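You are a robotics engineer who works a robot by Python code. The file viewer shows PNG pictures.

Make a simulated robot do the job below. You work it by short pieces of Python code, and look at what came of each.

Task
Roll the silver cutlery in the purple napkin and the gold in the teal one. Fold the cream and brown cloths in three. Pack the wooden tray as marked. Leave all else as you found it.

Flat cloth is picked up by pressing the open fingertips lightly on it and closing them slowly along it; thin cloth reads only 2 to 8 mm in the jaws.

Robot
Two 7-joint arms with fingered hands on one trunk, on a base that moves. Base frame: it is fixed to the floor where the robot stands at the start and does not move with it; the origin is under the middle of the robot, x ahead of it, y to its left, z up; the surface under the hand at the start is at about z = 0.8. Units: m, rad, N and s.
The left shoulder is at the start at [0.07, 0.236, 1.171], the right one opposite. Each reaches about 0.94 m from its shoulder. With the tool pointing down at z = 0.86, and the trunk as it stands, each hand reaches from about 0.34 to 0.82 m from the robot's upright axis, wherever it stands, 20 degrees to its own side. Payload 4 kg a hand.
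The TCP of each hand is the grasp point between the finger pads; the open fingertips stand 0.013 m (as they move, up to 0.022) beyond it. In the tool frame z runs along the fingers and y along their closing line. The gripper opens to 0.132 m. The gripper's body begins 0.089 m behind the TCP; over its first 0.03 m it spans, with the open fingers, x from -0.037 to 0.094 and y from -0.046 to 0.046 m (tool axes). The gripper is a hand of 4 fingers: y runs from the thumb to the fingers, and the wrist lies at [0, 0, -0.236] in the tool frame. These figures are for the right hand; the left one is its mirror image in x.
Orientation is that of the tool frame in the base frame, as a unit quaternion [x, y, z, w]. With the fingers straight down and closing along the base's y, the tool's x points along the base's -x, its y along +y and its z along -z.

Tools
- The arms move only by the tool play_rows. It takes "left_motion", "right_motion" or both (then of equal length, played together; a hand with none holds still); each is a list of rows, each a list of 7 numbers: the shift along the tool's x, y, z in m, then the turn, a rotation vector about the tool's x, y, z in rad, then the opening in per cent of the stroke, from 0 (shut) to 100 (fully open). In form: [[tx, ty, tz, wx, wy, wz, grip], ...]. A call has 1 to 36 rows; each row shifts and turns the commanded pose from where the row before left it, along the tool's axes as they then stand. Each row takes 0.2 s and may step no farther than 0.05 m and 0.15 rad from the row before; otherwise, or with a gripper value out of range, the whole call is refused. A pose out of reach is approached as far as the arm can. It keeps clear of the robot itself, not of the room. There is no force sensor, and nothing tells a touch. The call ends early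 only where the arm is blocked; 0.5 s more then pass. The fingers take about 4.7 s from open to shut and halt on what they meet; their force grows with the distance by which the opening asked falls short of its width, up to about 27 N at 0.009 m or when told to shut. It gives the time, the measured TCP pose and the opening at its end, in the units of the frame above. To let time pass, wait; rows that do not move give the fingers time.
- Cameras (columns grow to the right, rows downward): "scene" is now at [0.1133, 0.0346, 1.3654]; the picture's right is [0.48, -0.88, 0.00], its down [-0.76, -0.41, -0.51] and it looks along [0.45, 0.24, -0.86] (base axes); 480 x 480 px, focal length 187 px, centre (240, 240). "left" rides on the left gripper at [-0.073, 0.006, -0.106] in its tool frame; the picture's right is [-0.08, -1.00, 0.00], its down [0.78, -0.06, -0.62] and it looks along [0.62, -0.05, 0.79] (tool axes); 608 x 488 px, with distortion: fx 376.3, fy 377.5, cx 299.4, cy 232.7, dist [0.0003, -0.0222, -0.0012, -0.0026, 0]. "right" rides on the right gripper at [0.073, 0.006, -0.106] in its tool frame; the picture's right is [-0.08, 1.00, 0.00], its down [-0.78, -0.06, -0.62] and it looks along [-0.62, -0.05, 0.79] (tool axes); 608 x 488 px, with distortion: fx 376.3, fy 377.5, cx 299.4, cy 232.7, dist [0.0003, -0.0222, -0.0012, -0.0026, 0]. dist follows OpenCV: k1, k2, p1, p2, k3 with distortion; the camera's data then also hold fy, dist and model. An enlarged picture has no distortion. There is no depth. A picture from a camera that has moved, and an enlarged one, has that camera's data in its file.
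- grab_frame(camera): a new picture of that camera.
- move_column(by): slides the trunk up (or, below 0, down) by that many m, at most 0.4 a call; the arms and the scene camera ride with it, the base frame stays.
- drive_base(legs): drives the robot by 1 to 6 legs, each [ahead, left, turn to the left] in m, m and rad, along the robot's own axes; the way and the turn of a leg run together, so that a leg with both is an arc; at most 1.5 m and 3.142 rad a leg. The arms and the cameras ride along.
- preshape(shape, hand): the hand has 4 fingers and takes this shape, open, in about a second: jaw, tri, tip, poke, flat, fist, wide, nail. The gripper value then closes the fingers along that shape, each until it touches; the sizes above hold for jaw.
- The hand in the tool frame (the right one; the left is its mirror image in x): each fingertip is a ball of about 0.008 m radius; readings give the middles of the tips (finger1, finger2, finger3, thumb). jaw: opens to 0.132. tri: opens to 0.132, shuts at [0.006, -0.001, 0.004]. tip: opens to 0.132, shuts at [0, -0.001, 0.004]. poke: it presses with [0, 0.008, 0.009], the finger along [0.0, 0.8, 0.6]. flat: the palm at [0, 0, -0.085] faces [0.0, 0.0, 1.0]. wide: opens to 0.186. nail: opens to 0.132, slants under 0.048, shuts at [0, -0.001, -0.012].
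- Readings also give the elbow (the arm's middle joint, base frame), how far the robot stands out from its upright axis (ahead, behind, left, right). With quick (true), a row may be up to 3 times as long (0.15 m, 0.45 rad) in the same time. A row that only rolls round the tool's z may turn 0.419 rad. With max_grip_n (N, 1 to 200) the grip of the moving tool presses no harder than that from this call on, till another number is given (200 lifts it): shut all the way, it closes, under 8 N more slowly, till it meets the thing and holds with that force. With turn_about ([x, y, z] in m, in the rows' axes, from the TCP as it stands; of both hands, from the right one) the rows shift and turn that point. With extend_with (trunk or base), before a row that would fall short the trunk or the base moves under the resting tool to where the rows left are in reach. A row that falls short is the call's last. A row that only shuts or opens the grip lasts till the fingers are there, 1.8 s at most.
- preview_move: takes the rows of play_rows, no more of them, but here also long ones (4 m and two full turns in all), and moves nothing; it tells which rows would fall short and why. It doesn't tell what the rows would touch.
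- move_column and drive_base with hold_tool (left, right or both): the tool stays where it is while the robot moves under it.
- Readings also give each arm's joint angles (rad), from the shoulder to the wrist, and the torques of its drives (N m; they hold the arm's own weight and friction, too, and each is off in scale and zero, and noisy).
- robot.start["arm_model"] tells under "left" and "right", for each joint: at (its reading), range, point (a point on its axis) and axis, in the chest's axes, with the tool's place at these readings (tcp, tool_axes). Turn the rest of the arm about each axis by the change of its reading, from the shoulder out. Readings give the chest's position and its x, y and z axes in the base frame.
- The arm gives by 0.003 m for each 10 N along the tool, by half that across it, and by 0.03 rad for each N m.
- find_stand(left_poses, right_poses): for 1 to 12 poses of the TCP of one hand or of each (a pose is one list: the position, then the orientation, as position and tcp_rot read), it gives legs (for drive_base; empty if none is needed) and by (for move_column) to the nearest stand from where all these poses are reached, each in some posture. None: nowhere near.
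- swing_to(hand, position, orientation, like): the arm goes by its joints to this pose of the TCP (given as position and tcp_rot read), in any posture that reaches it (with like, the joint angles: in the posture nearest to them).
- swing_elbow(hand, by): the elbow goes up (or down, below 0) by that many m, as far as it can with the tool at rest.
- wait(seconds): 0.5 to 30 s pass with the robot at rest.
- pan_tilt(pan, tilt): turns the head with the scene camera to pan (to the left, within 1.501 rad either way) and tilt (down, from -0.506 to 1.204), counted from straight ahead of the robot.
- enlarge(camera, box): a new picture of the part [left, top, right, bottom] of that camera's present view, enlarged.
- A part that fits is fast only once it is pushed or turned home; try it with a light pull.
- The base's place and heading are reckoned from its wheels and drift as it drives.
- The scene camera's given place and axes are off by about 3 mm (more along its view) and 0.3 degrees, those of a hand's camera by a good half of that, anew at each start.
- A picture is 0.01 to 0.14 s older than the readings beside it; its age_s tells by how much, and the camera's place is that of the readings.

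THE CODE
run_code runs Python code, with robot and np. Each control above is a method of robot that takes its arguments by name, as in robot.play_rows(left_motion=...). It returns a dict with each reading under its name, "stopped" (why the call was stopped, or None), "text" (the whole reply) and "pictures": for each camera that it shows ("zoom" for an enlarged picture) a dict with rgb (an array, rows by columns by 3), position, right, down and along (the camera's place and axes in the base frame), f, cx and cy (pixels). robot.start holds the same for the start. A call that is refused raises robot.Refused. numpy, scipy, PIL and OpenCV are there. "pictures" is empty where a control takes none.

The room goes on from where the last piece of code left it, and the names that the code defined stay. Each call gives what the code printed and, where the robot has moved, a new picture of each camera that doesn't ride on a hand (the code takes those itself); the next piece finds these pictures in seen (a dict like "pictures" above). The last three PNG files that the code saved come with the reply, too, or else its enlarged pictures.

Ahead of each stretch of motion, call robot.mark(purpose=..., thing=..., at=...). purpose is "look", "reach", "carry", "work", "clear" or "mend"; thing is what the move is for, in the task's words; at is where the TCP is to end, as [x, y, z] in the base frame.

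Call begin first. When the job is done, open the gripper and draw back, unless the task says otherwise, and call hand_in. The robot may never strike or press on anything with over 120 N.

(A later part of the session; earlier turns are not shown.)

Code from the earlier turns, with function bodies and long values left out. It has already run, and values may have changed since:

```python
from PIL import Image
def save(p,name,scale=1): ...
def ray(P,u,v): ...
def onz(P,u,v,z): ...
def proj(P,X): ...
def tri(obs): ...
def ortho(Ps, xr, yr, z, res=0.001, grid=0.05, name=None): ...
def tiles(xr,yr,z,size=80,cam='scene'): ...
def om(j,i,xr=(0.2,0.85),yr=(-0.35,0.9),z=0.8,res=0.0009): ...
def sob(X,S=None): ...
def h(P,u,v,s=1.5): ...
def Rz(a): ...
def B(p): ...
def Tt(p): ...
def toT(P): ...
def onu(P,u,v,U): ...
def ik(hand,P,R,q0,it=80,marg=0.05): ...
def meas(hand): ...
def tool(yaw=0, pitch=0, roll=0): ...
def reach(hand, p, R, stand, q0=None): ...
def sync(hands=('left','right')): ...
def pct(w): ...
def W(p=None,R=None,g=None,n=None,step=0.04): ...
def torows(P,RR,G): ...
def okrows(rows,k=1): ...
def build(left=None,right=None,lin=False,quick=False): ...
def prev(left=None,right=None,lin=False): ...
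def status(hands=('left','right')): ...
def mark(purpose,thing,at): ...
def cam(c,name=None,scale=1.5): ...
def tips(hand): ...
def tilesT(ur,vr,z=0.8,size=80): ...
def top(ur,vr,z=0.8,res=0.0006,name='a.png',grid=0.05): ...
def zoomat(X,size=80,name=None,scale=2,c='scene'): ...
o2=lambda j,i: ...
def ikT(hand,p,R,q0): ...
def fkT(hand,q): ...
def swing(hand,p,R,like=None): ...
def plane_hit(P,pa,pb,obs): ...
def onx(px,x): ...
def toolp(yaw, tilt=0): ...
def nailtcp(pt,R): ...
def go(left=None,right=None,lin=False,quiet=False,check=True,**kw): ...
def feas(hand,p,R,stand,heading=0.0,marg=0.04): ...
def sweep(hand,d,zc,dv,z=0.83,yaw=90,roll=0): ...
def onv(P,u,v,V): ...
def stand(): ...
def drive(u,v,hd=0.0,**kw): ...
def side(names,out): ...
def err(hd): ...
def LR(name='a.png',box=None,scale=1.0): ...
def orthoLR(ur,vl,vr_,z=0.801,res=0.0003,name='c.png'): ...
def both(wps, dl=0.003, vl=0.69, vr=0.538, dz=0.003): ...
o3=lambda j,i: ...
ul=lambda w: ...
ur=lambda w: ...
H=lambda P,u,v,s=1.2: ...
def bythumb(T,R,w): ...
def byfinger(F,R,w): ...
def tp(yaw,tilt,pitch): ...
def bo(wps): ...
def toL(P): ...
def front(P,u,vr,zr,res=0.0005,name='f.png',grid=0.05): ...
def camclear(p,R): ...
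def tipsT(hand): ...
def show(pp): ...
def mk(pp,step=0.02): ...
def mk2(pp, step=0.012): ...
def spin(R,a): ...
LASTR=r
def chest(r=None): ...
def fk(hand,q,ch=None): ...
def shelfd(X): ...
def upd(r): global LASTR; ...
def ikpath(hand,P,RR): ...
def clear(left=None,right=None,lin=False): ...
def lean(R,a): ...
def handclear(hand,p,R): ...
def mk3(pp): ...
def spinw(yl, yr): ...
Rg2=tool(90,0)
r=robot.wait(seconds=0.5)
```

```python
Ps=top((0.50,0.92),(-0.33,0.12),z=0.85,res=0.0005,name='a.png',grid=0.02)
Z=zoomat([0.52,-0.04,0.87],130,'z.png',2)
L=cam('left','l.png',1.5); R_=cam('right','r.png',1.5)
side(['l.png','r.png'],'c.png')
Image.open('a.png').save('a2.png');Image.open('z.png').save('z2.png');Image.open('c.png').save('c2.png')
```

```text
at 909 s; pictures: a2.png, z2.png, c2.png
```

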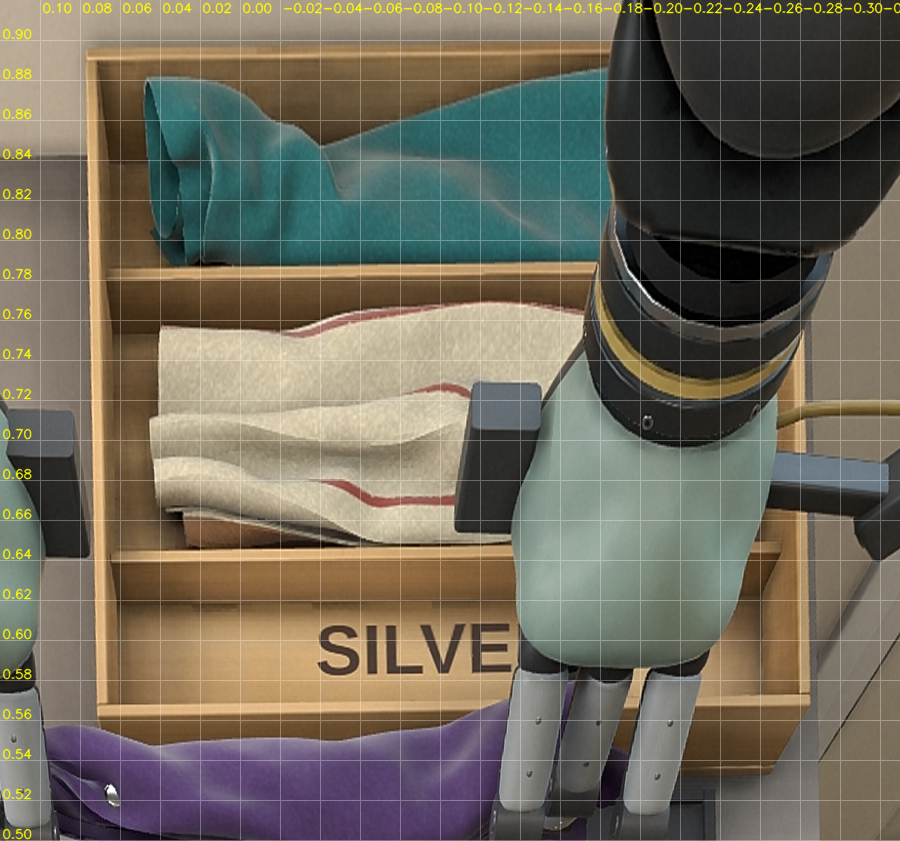

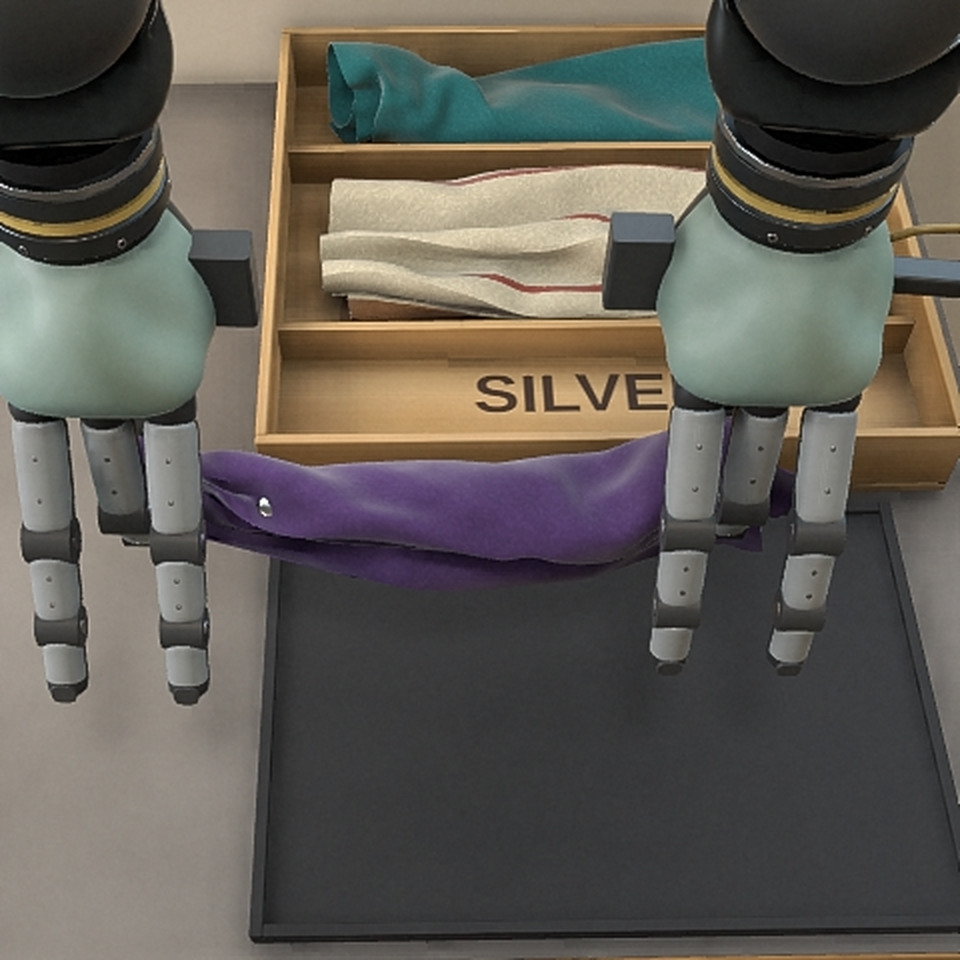

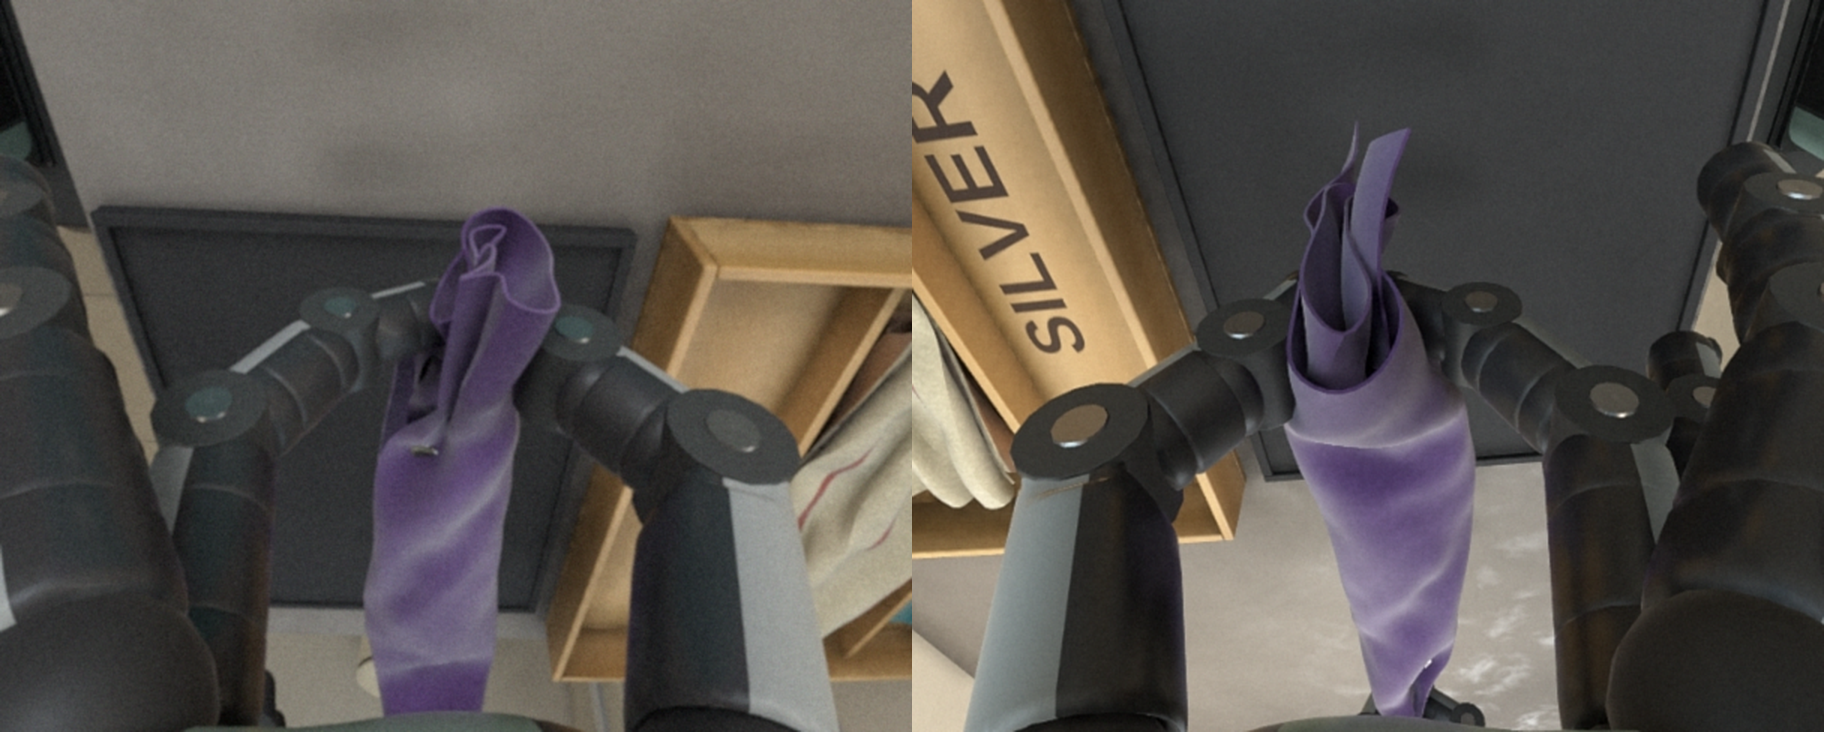

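```python
for (x,y) in [(470,588),(470,462),(600,562),(600,578)]:
    print([np.round(onu(Z,x/2,y/2,u),3) for u in (0.45,0.47,0.49)])
lw=[W([0.55,0.03,0.935],tool(90,0),step=0.025),W([0.603,0.0105,0.915],tool(90,0),step=0.02),W([0.614,0.0105,0.84],tool(90,0),step=0.02)]
rw=[W([0.551,-0.198,0.933],tool(90,0),step=0.025),W([0.603,-0.218,0.913],tool(90,0),step=0.02),W([0.614,-0.218,0.838],tool(90,0),step=0.02)]
J=clear(lw,rw); prev(lw,rw)
```

```text
[array([ 0.45 , -0.033,  0.886]), array([ 0.47 , -0.034,  0.857]), array([ 0.49 , -0.035,  0.828])]
[array([ 0.45 , -0.032,  0.97 ]), array([ 0.47 , -0.032,  0.946]), array([ 0.49 , -0.033,  0.922])]
[array([ 0.45 , -0.088,  0.905]), array([ 0.47 , -0.092,  0.877]), array([ 0.49 , -0.096,  0.85 ])]
[array([ 0.45 , -0.089,  0.894]), array([ 0.47 , -0.093,  0.865]), array([ 0.49 , -0.097,  0.837])]
left shelf gap J5 [0.189, 0.175, 0.161, 0.147, 0.133, 0.119, 0.104, 0.089, 0.08, 0.076, 0.072, 0.068, 0.068] J6 min 0.062
right shelf gap J5 [0.246, 0.244, 0.241, 0.238, 0.234, 0.23, 0.225, 0.219, 0.216, 0.213, 0.212, 0.211, 0.212] J6 min 0.245
J5 separation min 0.194
preview 12 rows: every row is in reach
left fingertips at the last pose, as now bent (base frame): [[0.518, 0.096, 0.841], [0.605, 0.083, 0.838], [0.523, 0.05, 0.841], [0.622, 0.085, 0.837]]
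right fingertips at the last pose, as now bent (base frame): [[0.562, -0.175, 0.834], [0.63, -0.144, 0.836], [0.556, -0.129, 0.834], [0.647, -0.142, 0.836]]
at 909 s; pictures: scene
```

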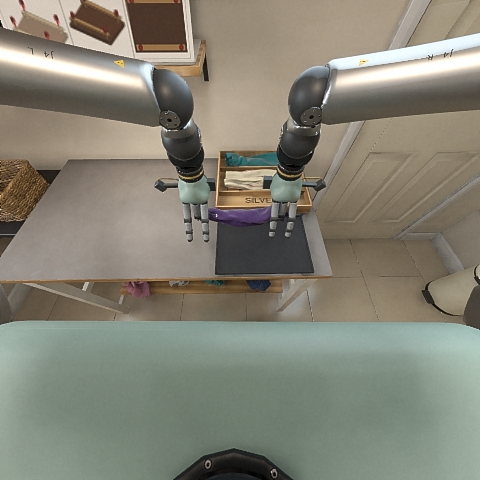

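```python
mark('carry','purple napkin roll with silver cutlery',[0.604,-0.218,0.905])
lw=[W([0.55,0.03,0.938],tool(90,0),step=0.025),W([0.598,0.0115,0.926],tool(90,0),step=0.018),W([0.605,0.0105,0.907],tool(90,0),step=0.015)]
rw=[W([0.551,-0.1985,0.936],tool(90,0),step=0.025),W([0.598,-0.217,0.924],tool(90,0),step=0.018),W([0.605,-0.218,0.905],tool(90,0),step=0.015)]
go(left=lw,right=rw,max_grip_n=20)
Z=zoomat([0.61,-0.105,0.86],130,'z.png',2)
L=cam('left','l.png',1.5); R_=cam('right','r.png',1.5)
side(['l.png','r.png'],'c.png')
orthoLR((0.52,0.70),(-0.08,0.10),(-0.31,-0.13),z=0.85,res=0.0003,name='d.png')
Image.open('z.png').save('z2.png');Image.open('c.png').save('c2.png');Image.open('d.png').save('d2.png')
```

```text
left p [0.605  0.0107 0.9066] err mm [ 0.   0.2 -0.4] rot [0.  0.2 0. ] w 0.0094 q [ 1.92  0.04 -2.11  1.2  -1.2   0.51 -0.41] elb [0.39 0.2  1.29]
right p [ 0.6052 -0.218   0.9057] err mm [0.2 0.  0.7] rot [-0.  -0.2  0.1] w 0.009 q [ 1.97  0.42 -2.16  1.41 -1.21  0.42 -0.62] elb [ 0.37 -0.37  1.29]
at 912 s; pictures: scene, z2.png, c2.png, d2.png
```

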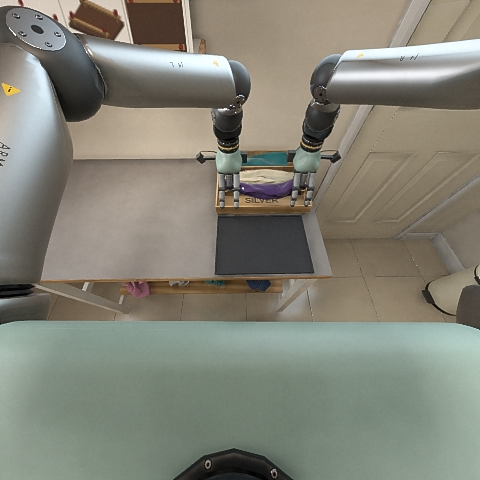

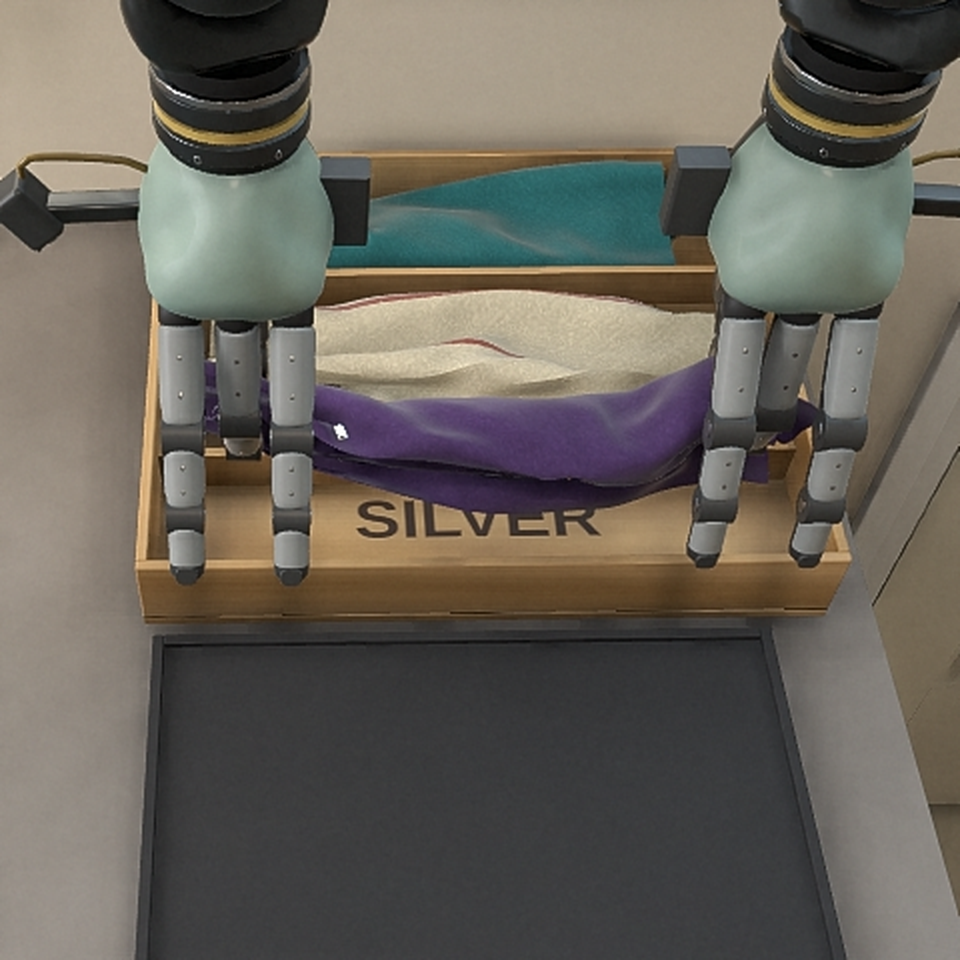

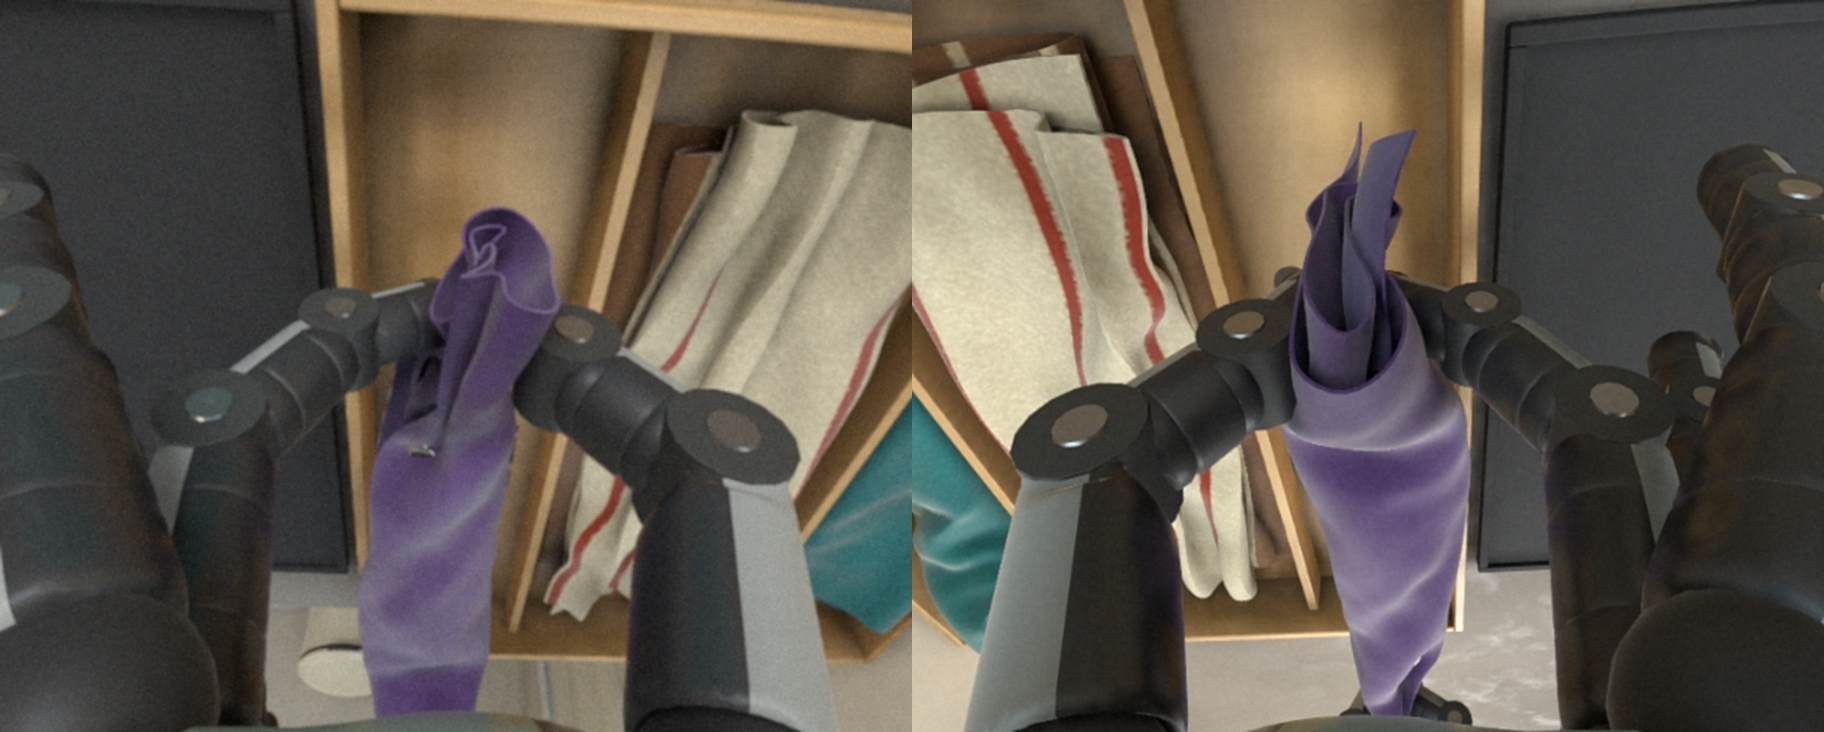

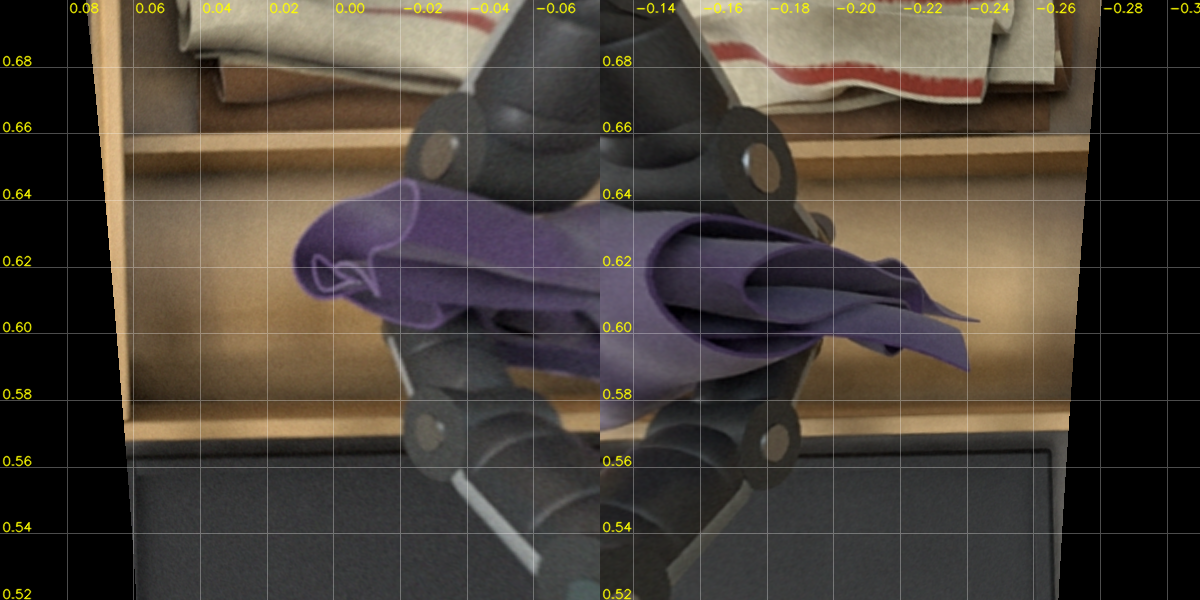

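```python
mark('carry','purple napkin roll with silver cutlery',[0.617,-0.218,0.837])
lw=[W([0.606,0.0105,0.872],tool(90,0),step=0.012),W([0.614,0.0105,0.853],tool(90,0),step=0.008),W([0.618,0.0105,0.840],tool(90,0),step=0.006)]
rw=[W([0.606,-0.218,0.870],tool(90,0),step=0.012),W([0.6135,-0.218,0.851],tool(90,0),step=0.008),W([0.617,-0.218,0.838],tool(90,0),step=0.006)]
go(left=lw,right=rw,max_grip_n=20)
Z=zoomat([0.61,-0.105,0.84],130,'z.png',2)
L=cam('left','l.png',1.5); R_=cam('right','r.png',1.5)
side(['l.png','r.png'],'c.png')
Image.open('z.png').save('z2.png');Image.open('c.png').save('c2.png')
```

```text
left p [0.6186 0.0112 0.8394] err mm [ 0.6  0.7 -0.6] rot [0.  0.2 0.1] w 0.0094 q [ 1.79  0.   -2.17  1.09 -1.13  0.46 -0.44] elb [0.4  0.19 1.24]
right p [ 0.6174 -0.2175  0.838 ] err mm [ 0.4  0.5 -0. ] rot [-0.  -0.2  0.3] w 0.009 q [ 1.83  0.39 -2.18  1.32 -1.12  0.35 -0.64] elb [ 0.38 -0.36  1.25]
at 915 s; pictures: scene, c.png, z2.png, c2.png
```

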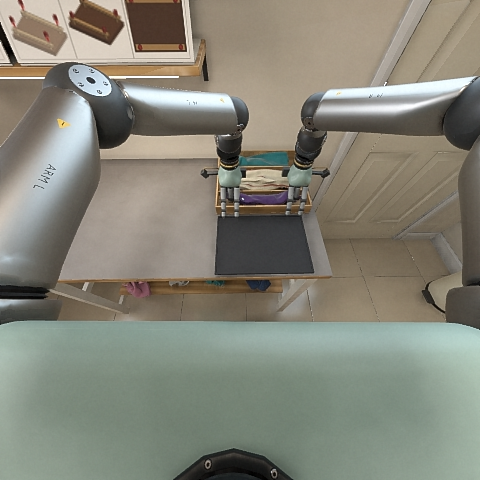

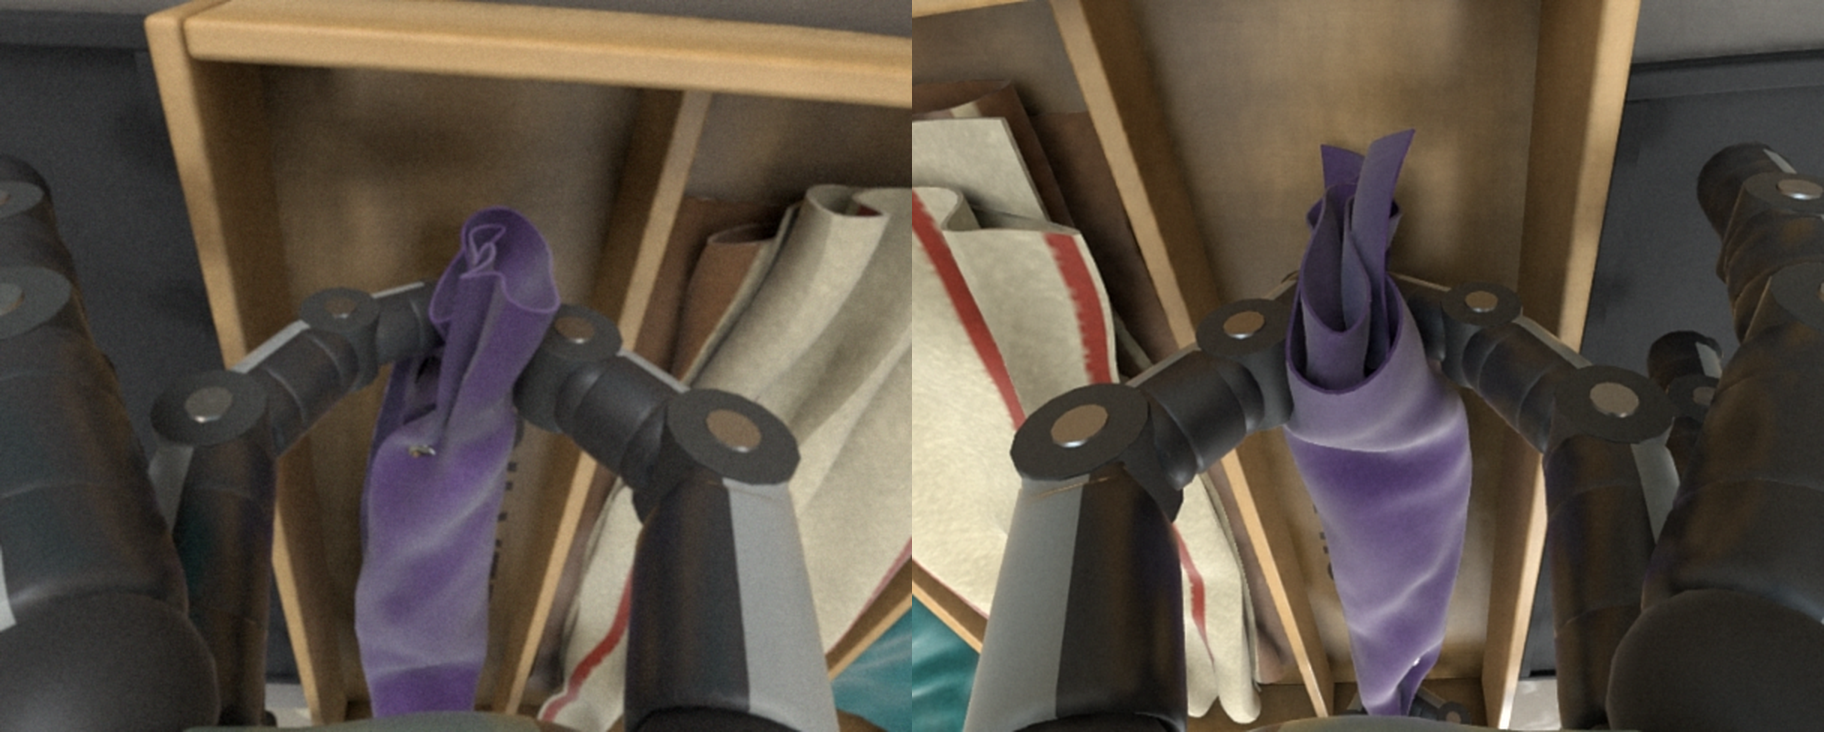

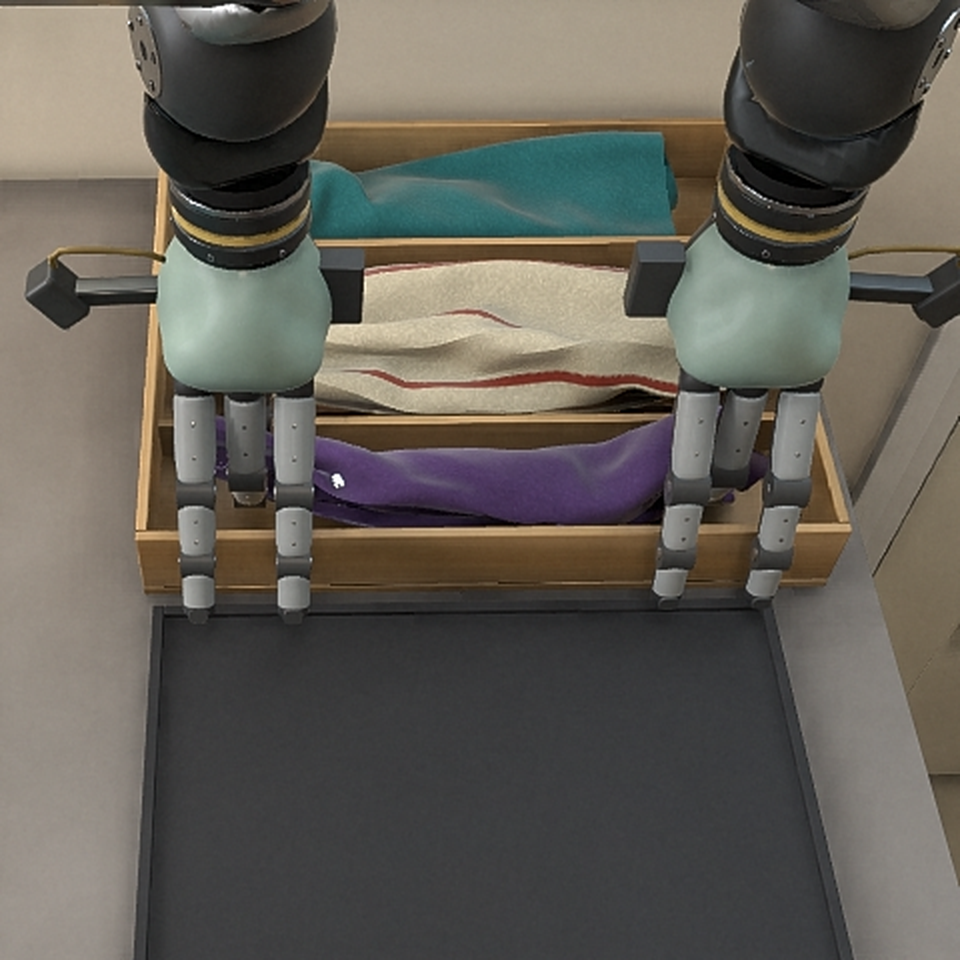

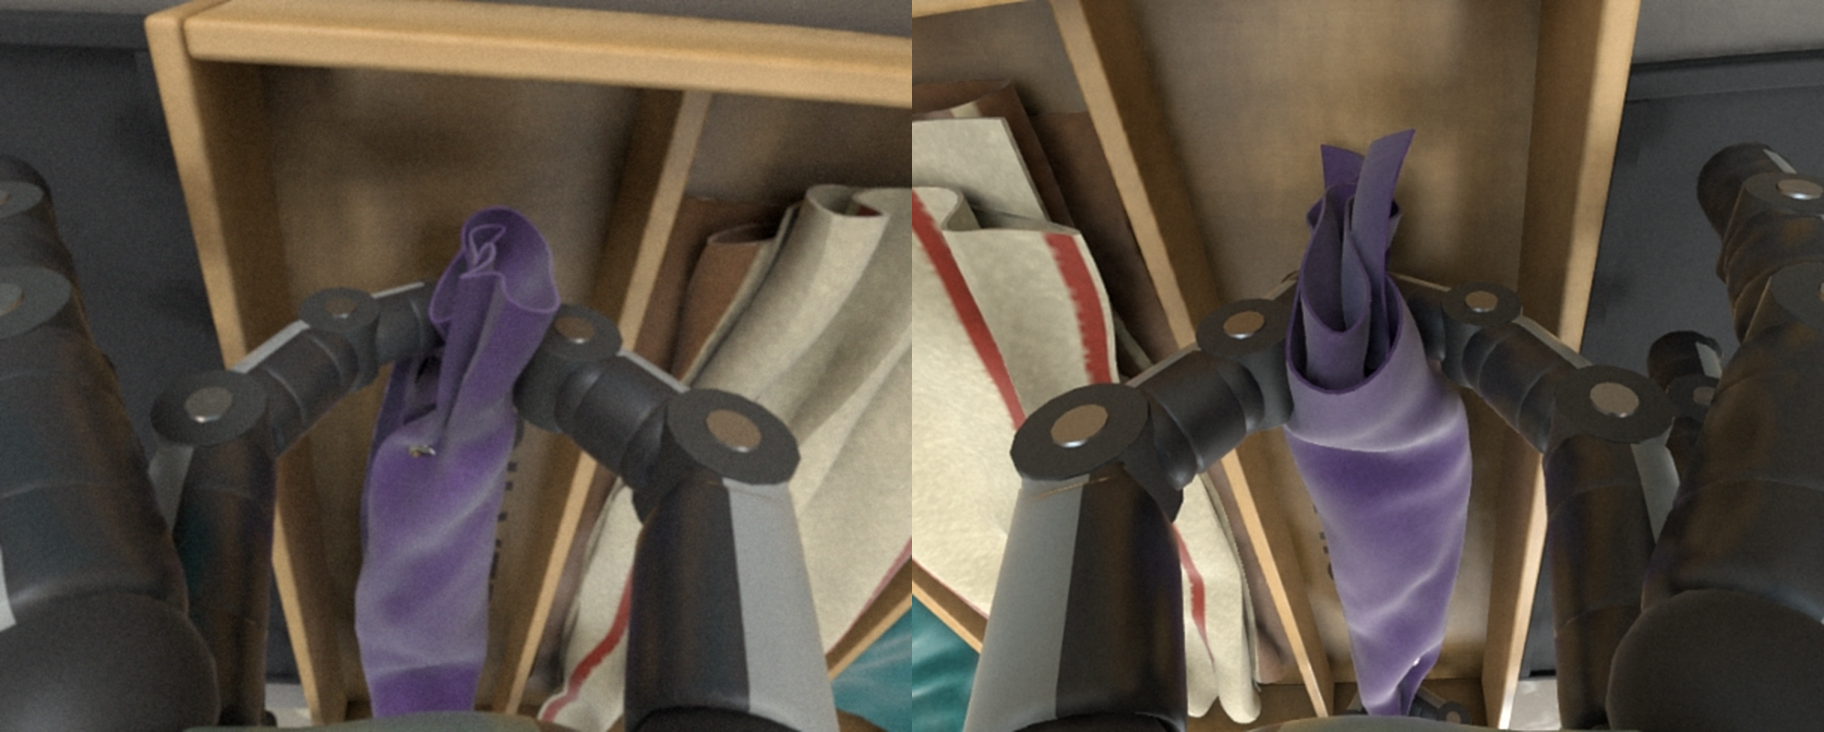

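```python
R0=tool(90,0)
go(left=[W([0.6195,0.0105,0.8365],R0,n=2)],right=[W([0.6185,-0.218,0.8345],R0,n=2)],max_grip_n=20)
mark('clear','purple napkin roll with silver cutlery',[0.617,-0.218,0.85])
go(left=[W([0.6195,0.0105,0.8385],R0,pct(0.02),n=6),W([0.618,0.0105,0.852],R0,pct(0.04),n=6)],
   right=[W([0.6185,-0.218,0.8365],R0,pct(0.02),n=6),W([0.617,-0.218,0.850],R0,pct(0.04),n=6)],max_grip_n=20)
Z=zoomat([0.61,-0.105,0.84],130,'z.png',2)
L=cam('left','l.png',1.5); R_=cam('right','r.png',1.5)
side(['l.png','r.png'],'c.png')
Image.open('z.png').save('z2.png')
```

```text
left p [0.6203 0.0103 0.836 ] err mm [ 0.8 -0.2 -0.5] rot [0.  0.2 0.1] w 0.0094 q [ 1.78 -0.01 -2.17  1.07 -1.12  0.47 -0.44] elb [0.4  0.19 1.24]
right p [ 0.6191 -0.2177  0.8351] err mm [0.6 0.3 0.6] rot [-0.  -0.2  0.3] w 0.009 q [ 1.83  0.38 -2.19  1.31 -1.12  0.36 -0.64] elb [ 0.38 -0.36  1.25]
left p [0.6182 0.01   0.8514] err mm [ 0.2 -0.5 -0.6] rot [0.  0.2 0. ] w 0.0396 q [ 1.83 -0.   -2.19  1.11 -1.1   0.5  -0.42] elb [0.4  0.19 1.25]
right p [ 0.6176 -0.2186  0.8505] err mm [ 0.6 -0.6  0.5] rot [-0.  -0.2  0.3] w 0.0386 q [ 1.86  0.39 -2.18  1.33 -1.14  0.37 -0.64] elb [ 0.38 -0.36  1.26]
at 919 s; pictures: scene, z.png, c.png, z2.png
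```

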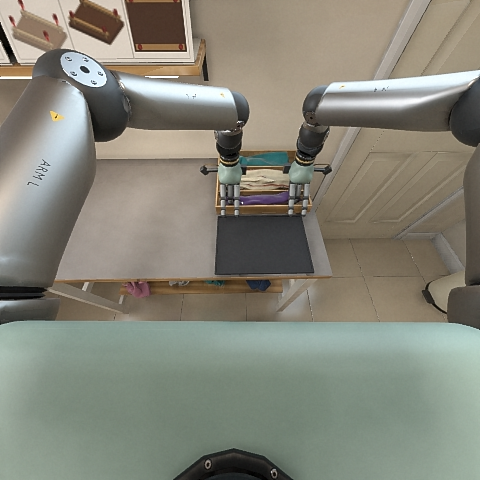

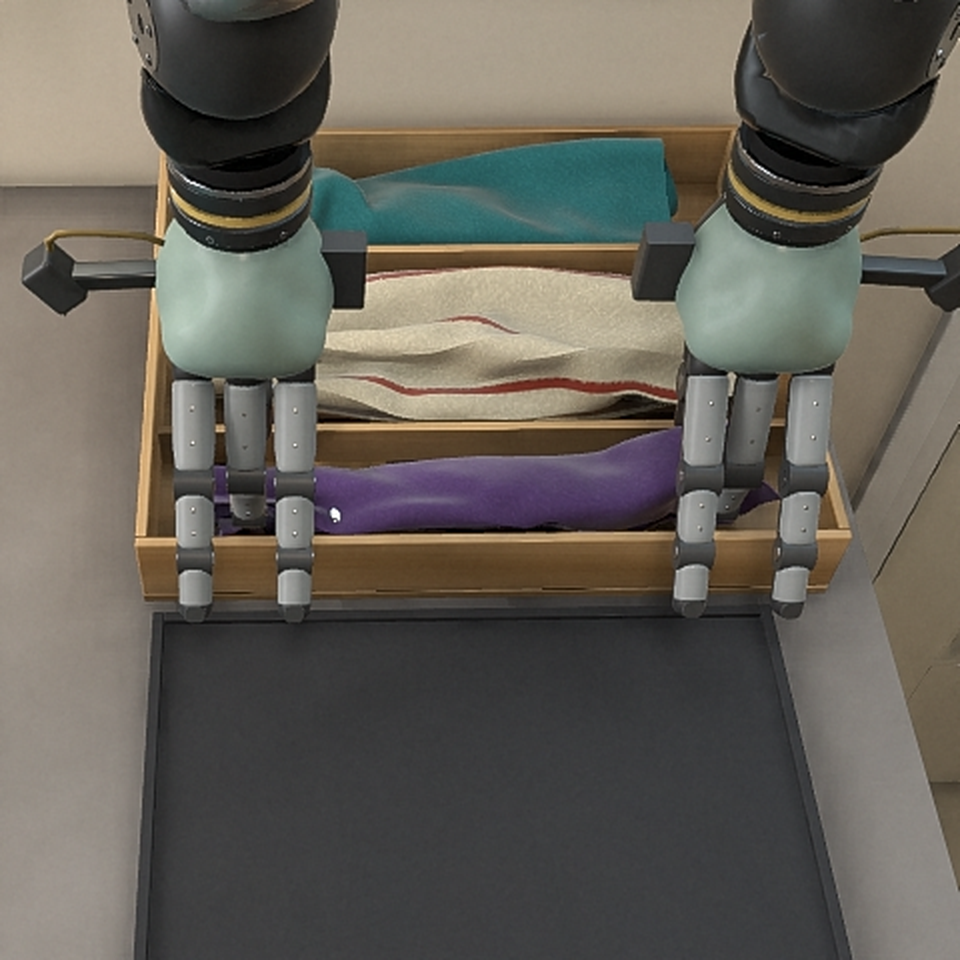

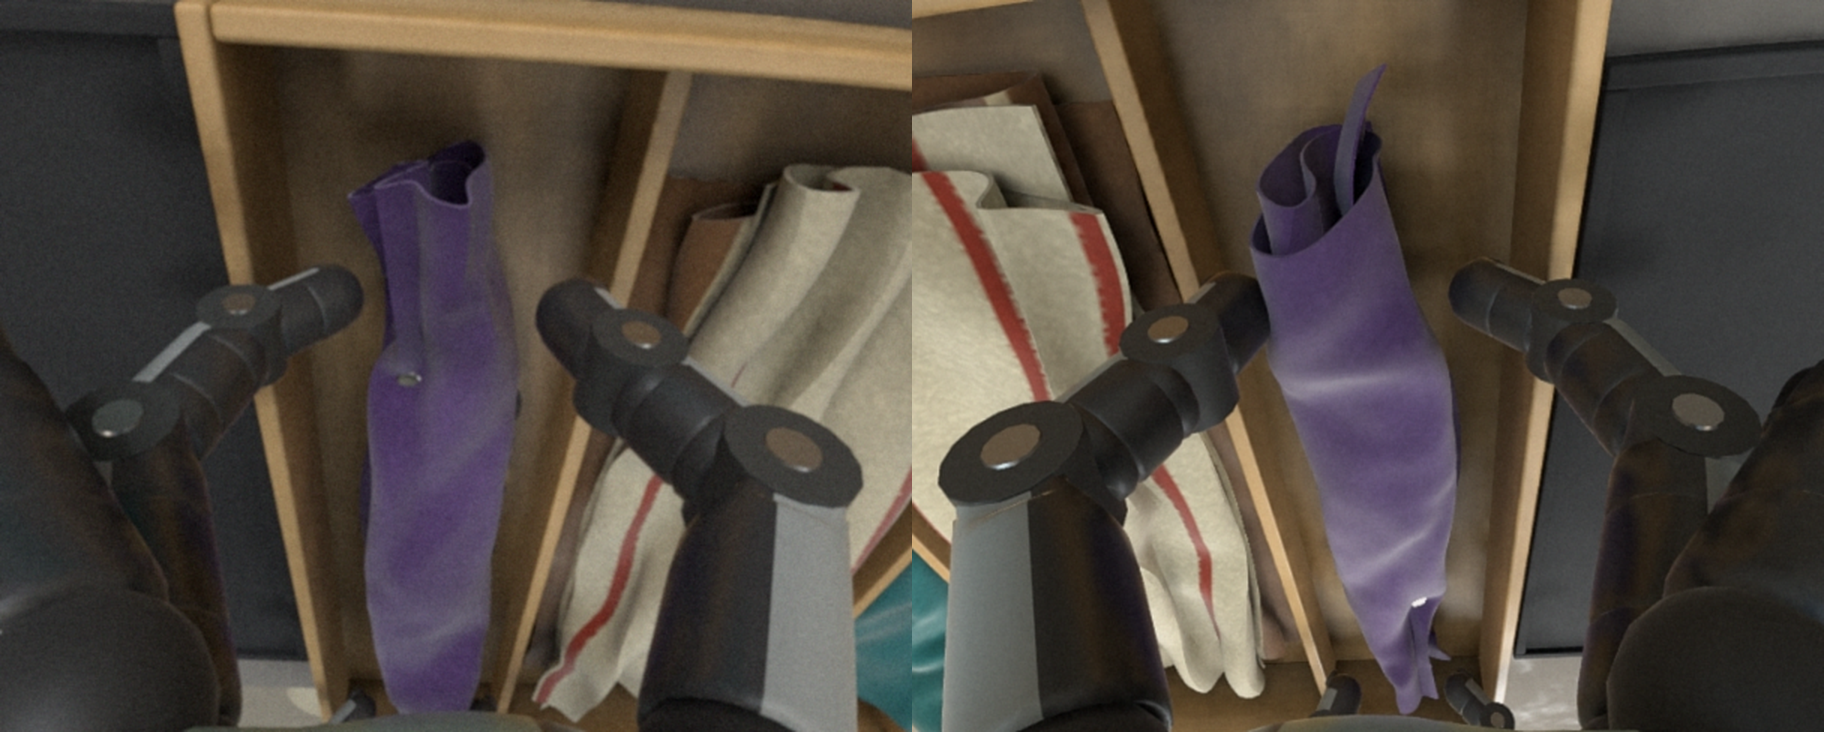

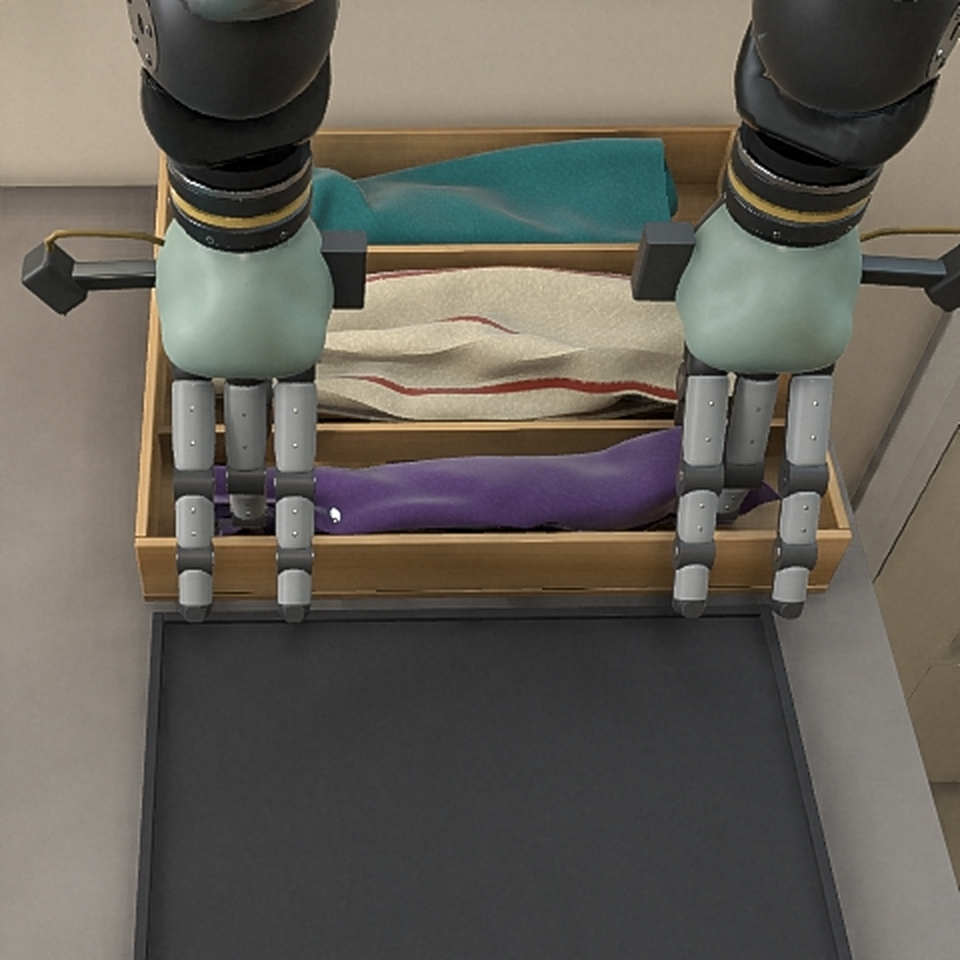

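```python
mark('clear','purple napkin roll with silver cutlery',[0.60,-0.235,0.95])
lw=[W([0.618,0.0105,0.872],R0,pct(0.055),n=4),W([0.60,0.03,0.95],R0,pct(0.08),step=0.025)]
rw=[W([0.619,-0.218,0.870],R0,pct(0.055),n=4),W([0.60,-0.235,0.95],R0,pct(0.08),step=0.025)]
J=clear(lw,rw)
go(left=lw,right=rw,max_grip_n=20)
Z=zoomat([0.70,-0.105,0.84],130,'z.png',2)
L=cam('left','l.png',1.5); R_=cam('right','r.png',1.5)
side(['l.png','r.png'],'c.png')
Image.open('z.png').save('z2.png')
```

```text
left shelf gap J5 [0.065, 0.065, 0.065, 0.065, 0.066, 0.067, 0.069, 0.073, 0.078] J6 min 0.054
right shelf gap J5 [0.21, 0.209, 0.209, 0.209, 0.208, 0.21, 0.215, 0.222, 0.23] J6 min 0.246
J5 separation min 0.194
left p [0.5993 0.0297 0.9501] err mm [-0.7 -0.3  0.1] rot [0.  0.2 0. ] w 0.0793 q [ 2.01  0.1  -2.11  1.27 -1.23  0.56 -0.42] elb [0.38 0.22 1.32]
right p [ 0.5997 -0.2356  0.9512] err mm [-0.3 -0.6  1.2] rot [-0.  -0.2  0.1] w 0.079 q [ 2.06  0.46 -2.16  1.44 -1.27  0.47 -0.66] elb [ 0.35 -0.39  1.32]
at 922 s; pictures: scene, z.png, c.png, z2.png
```

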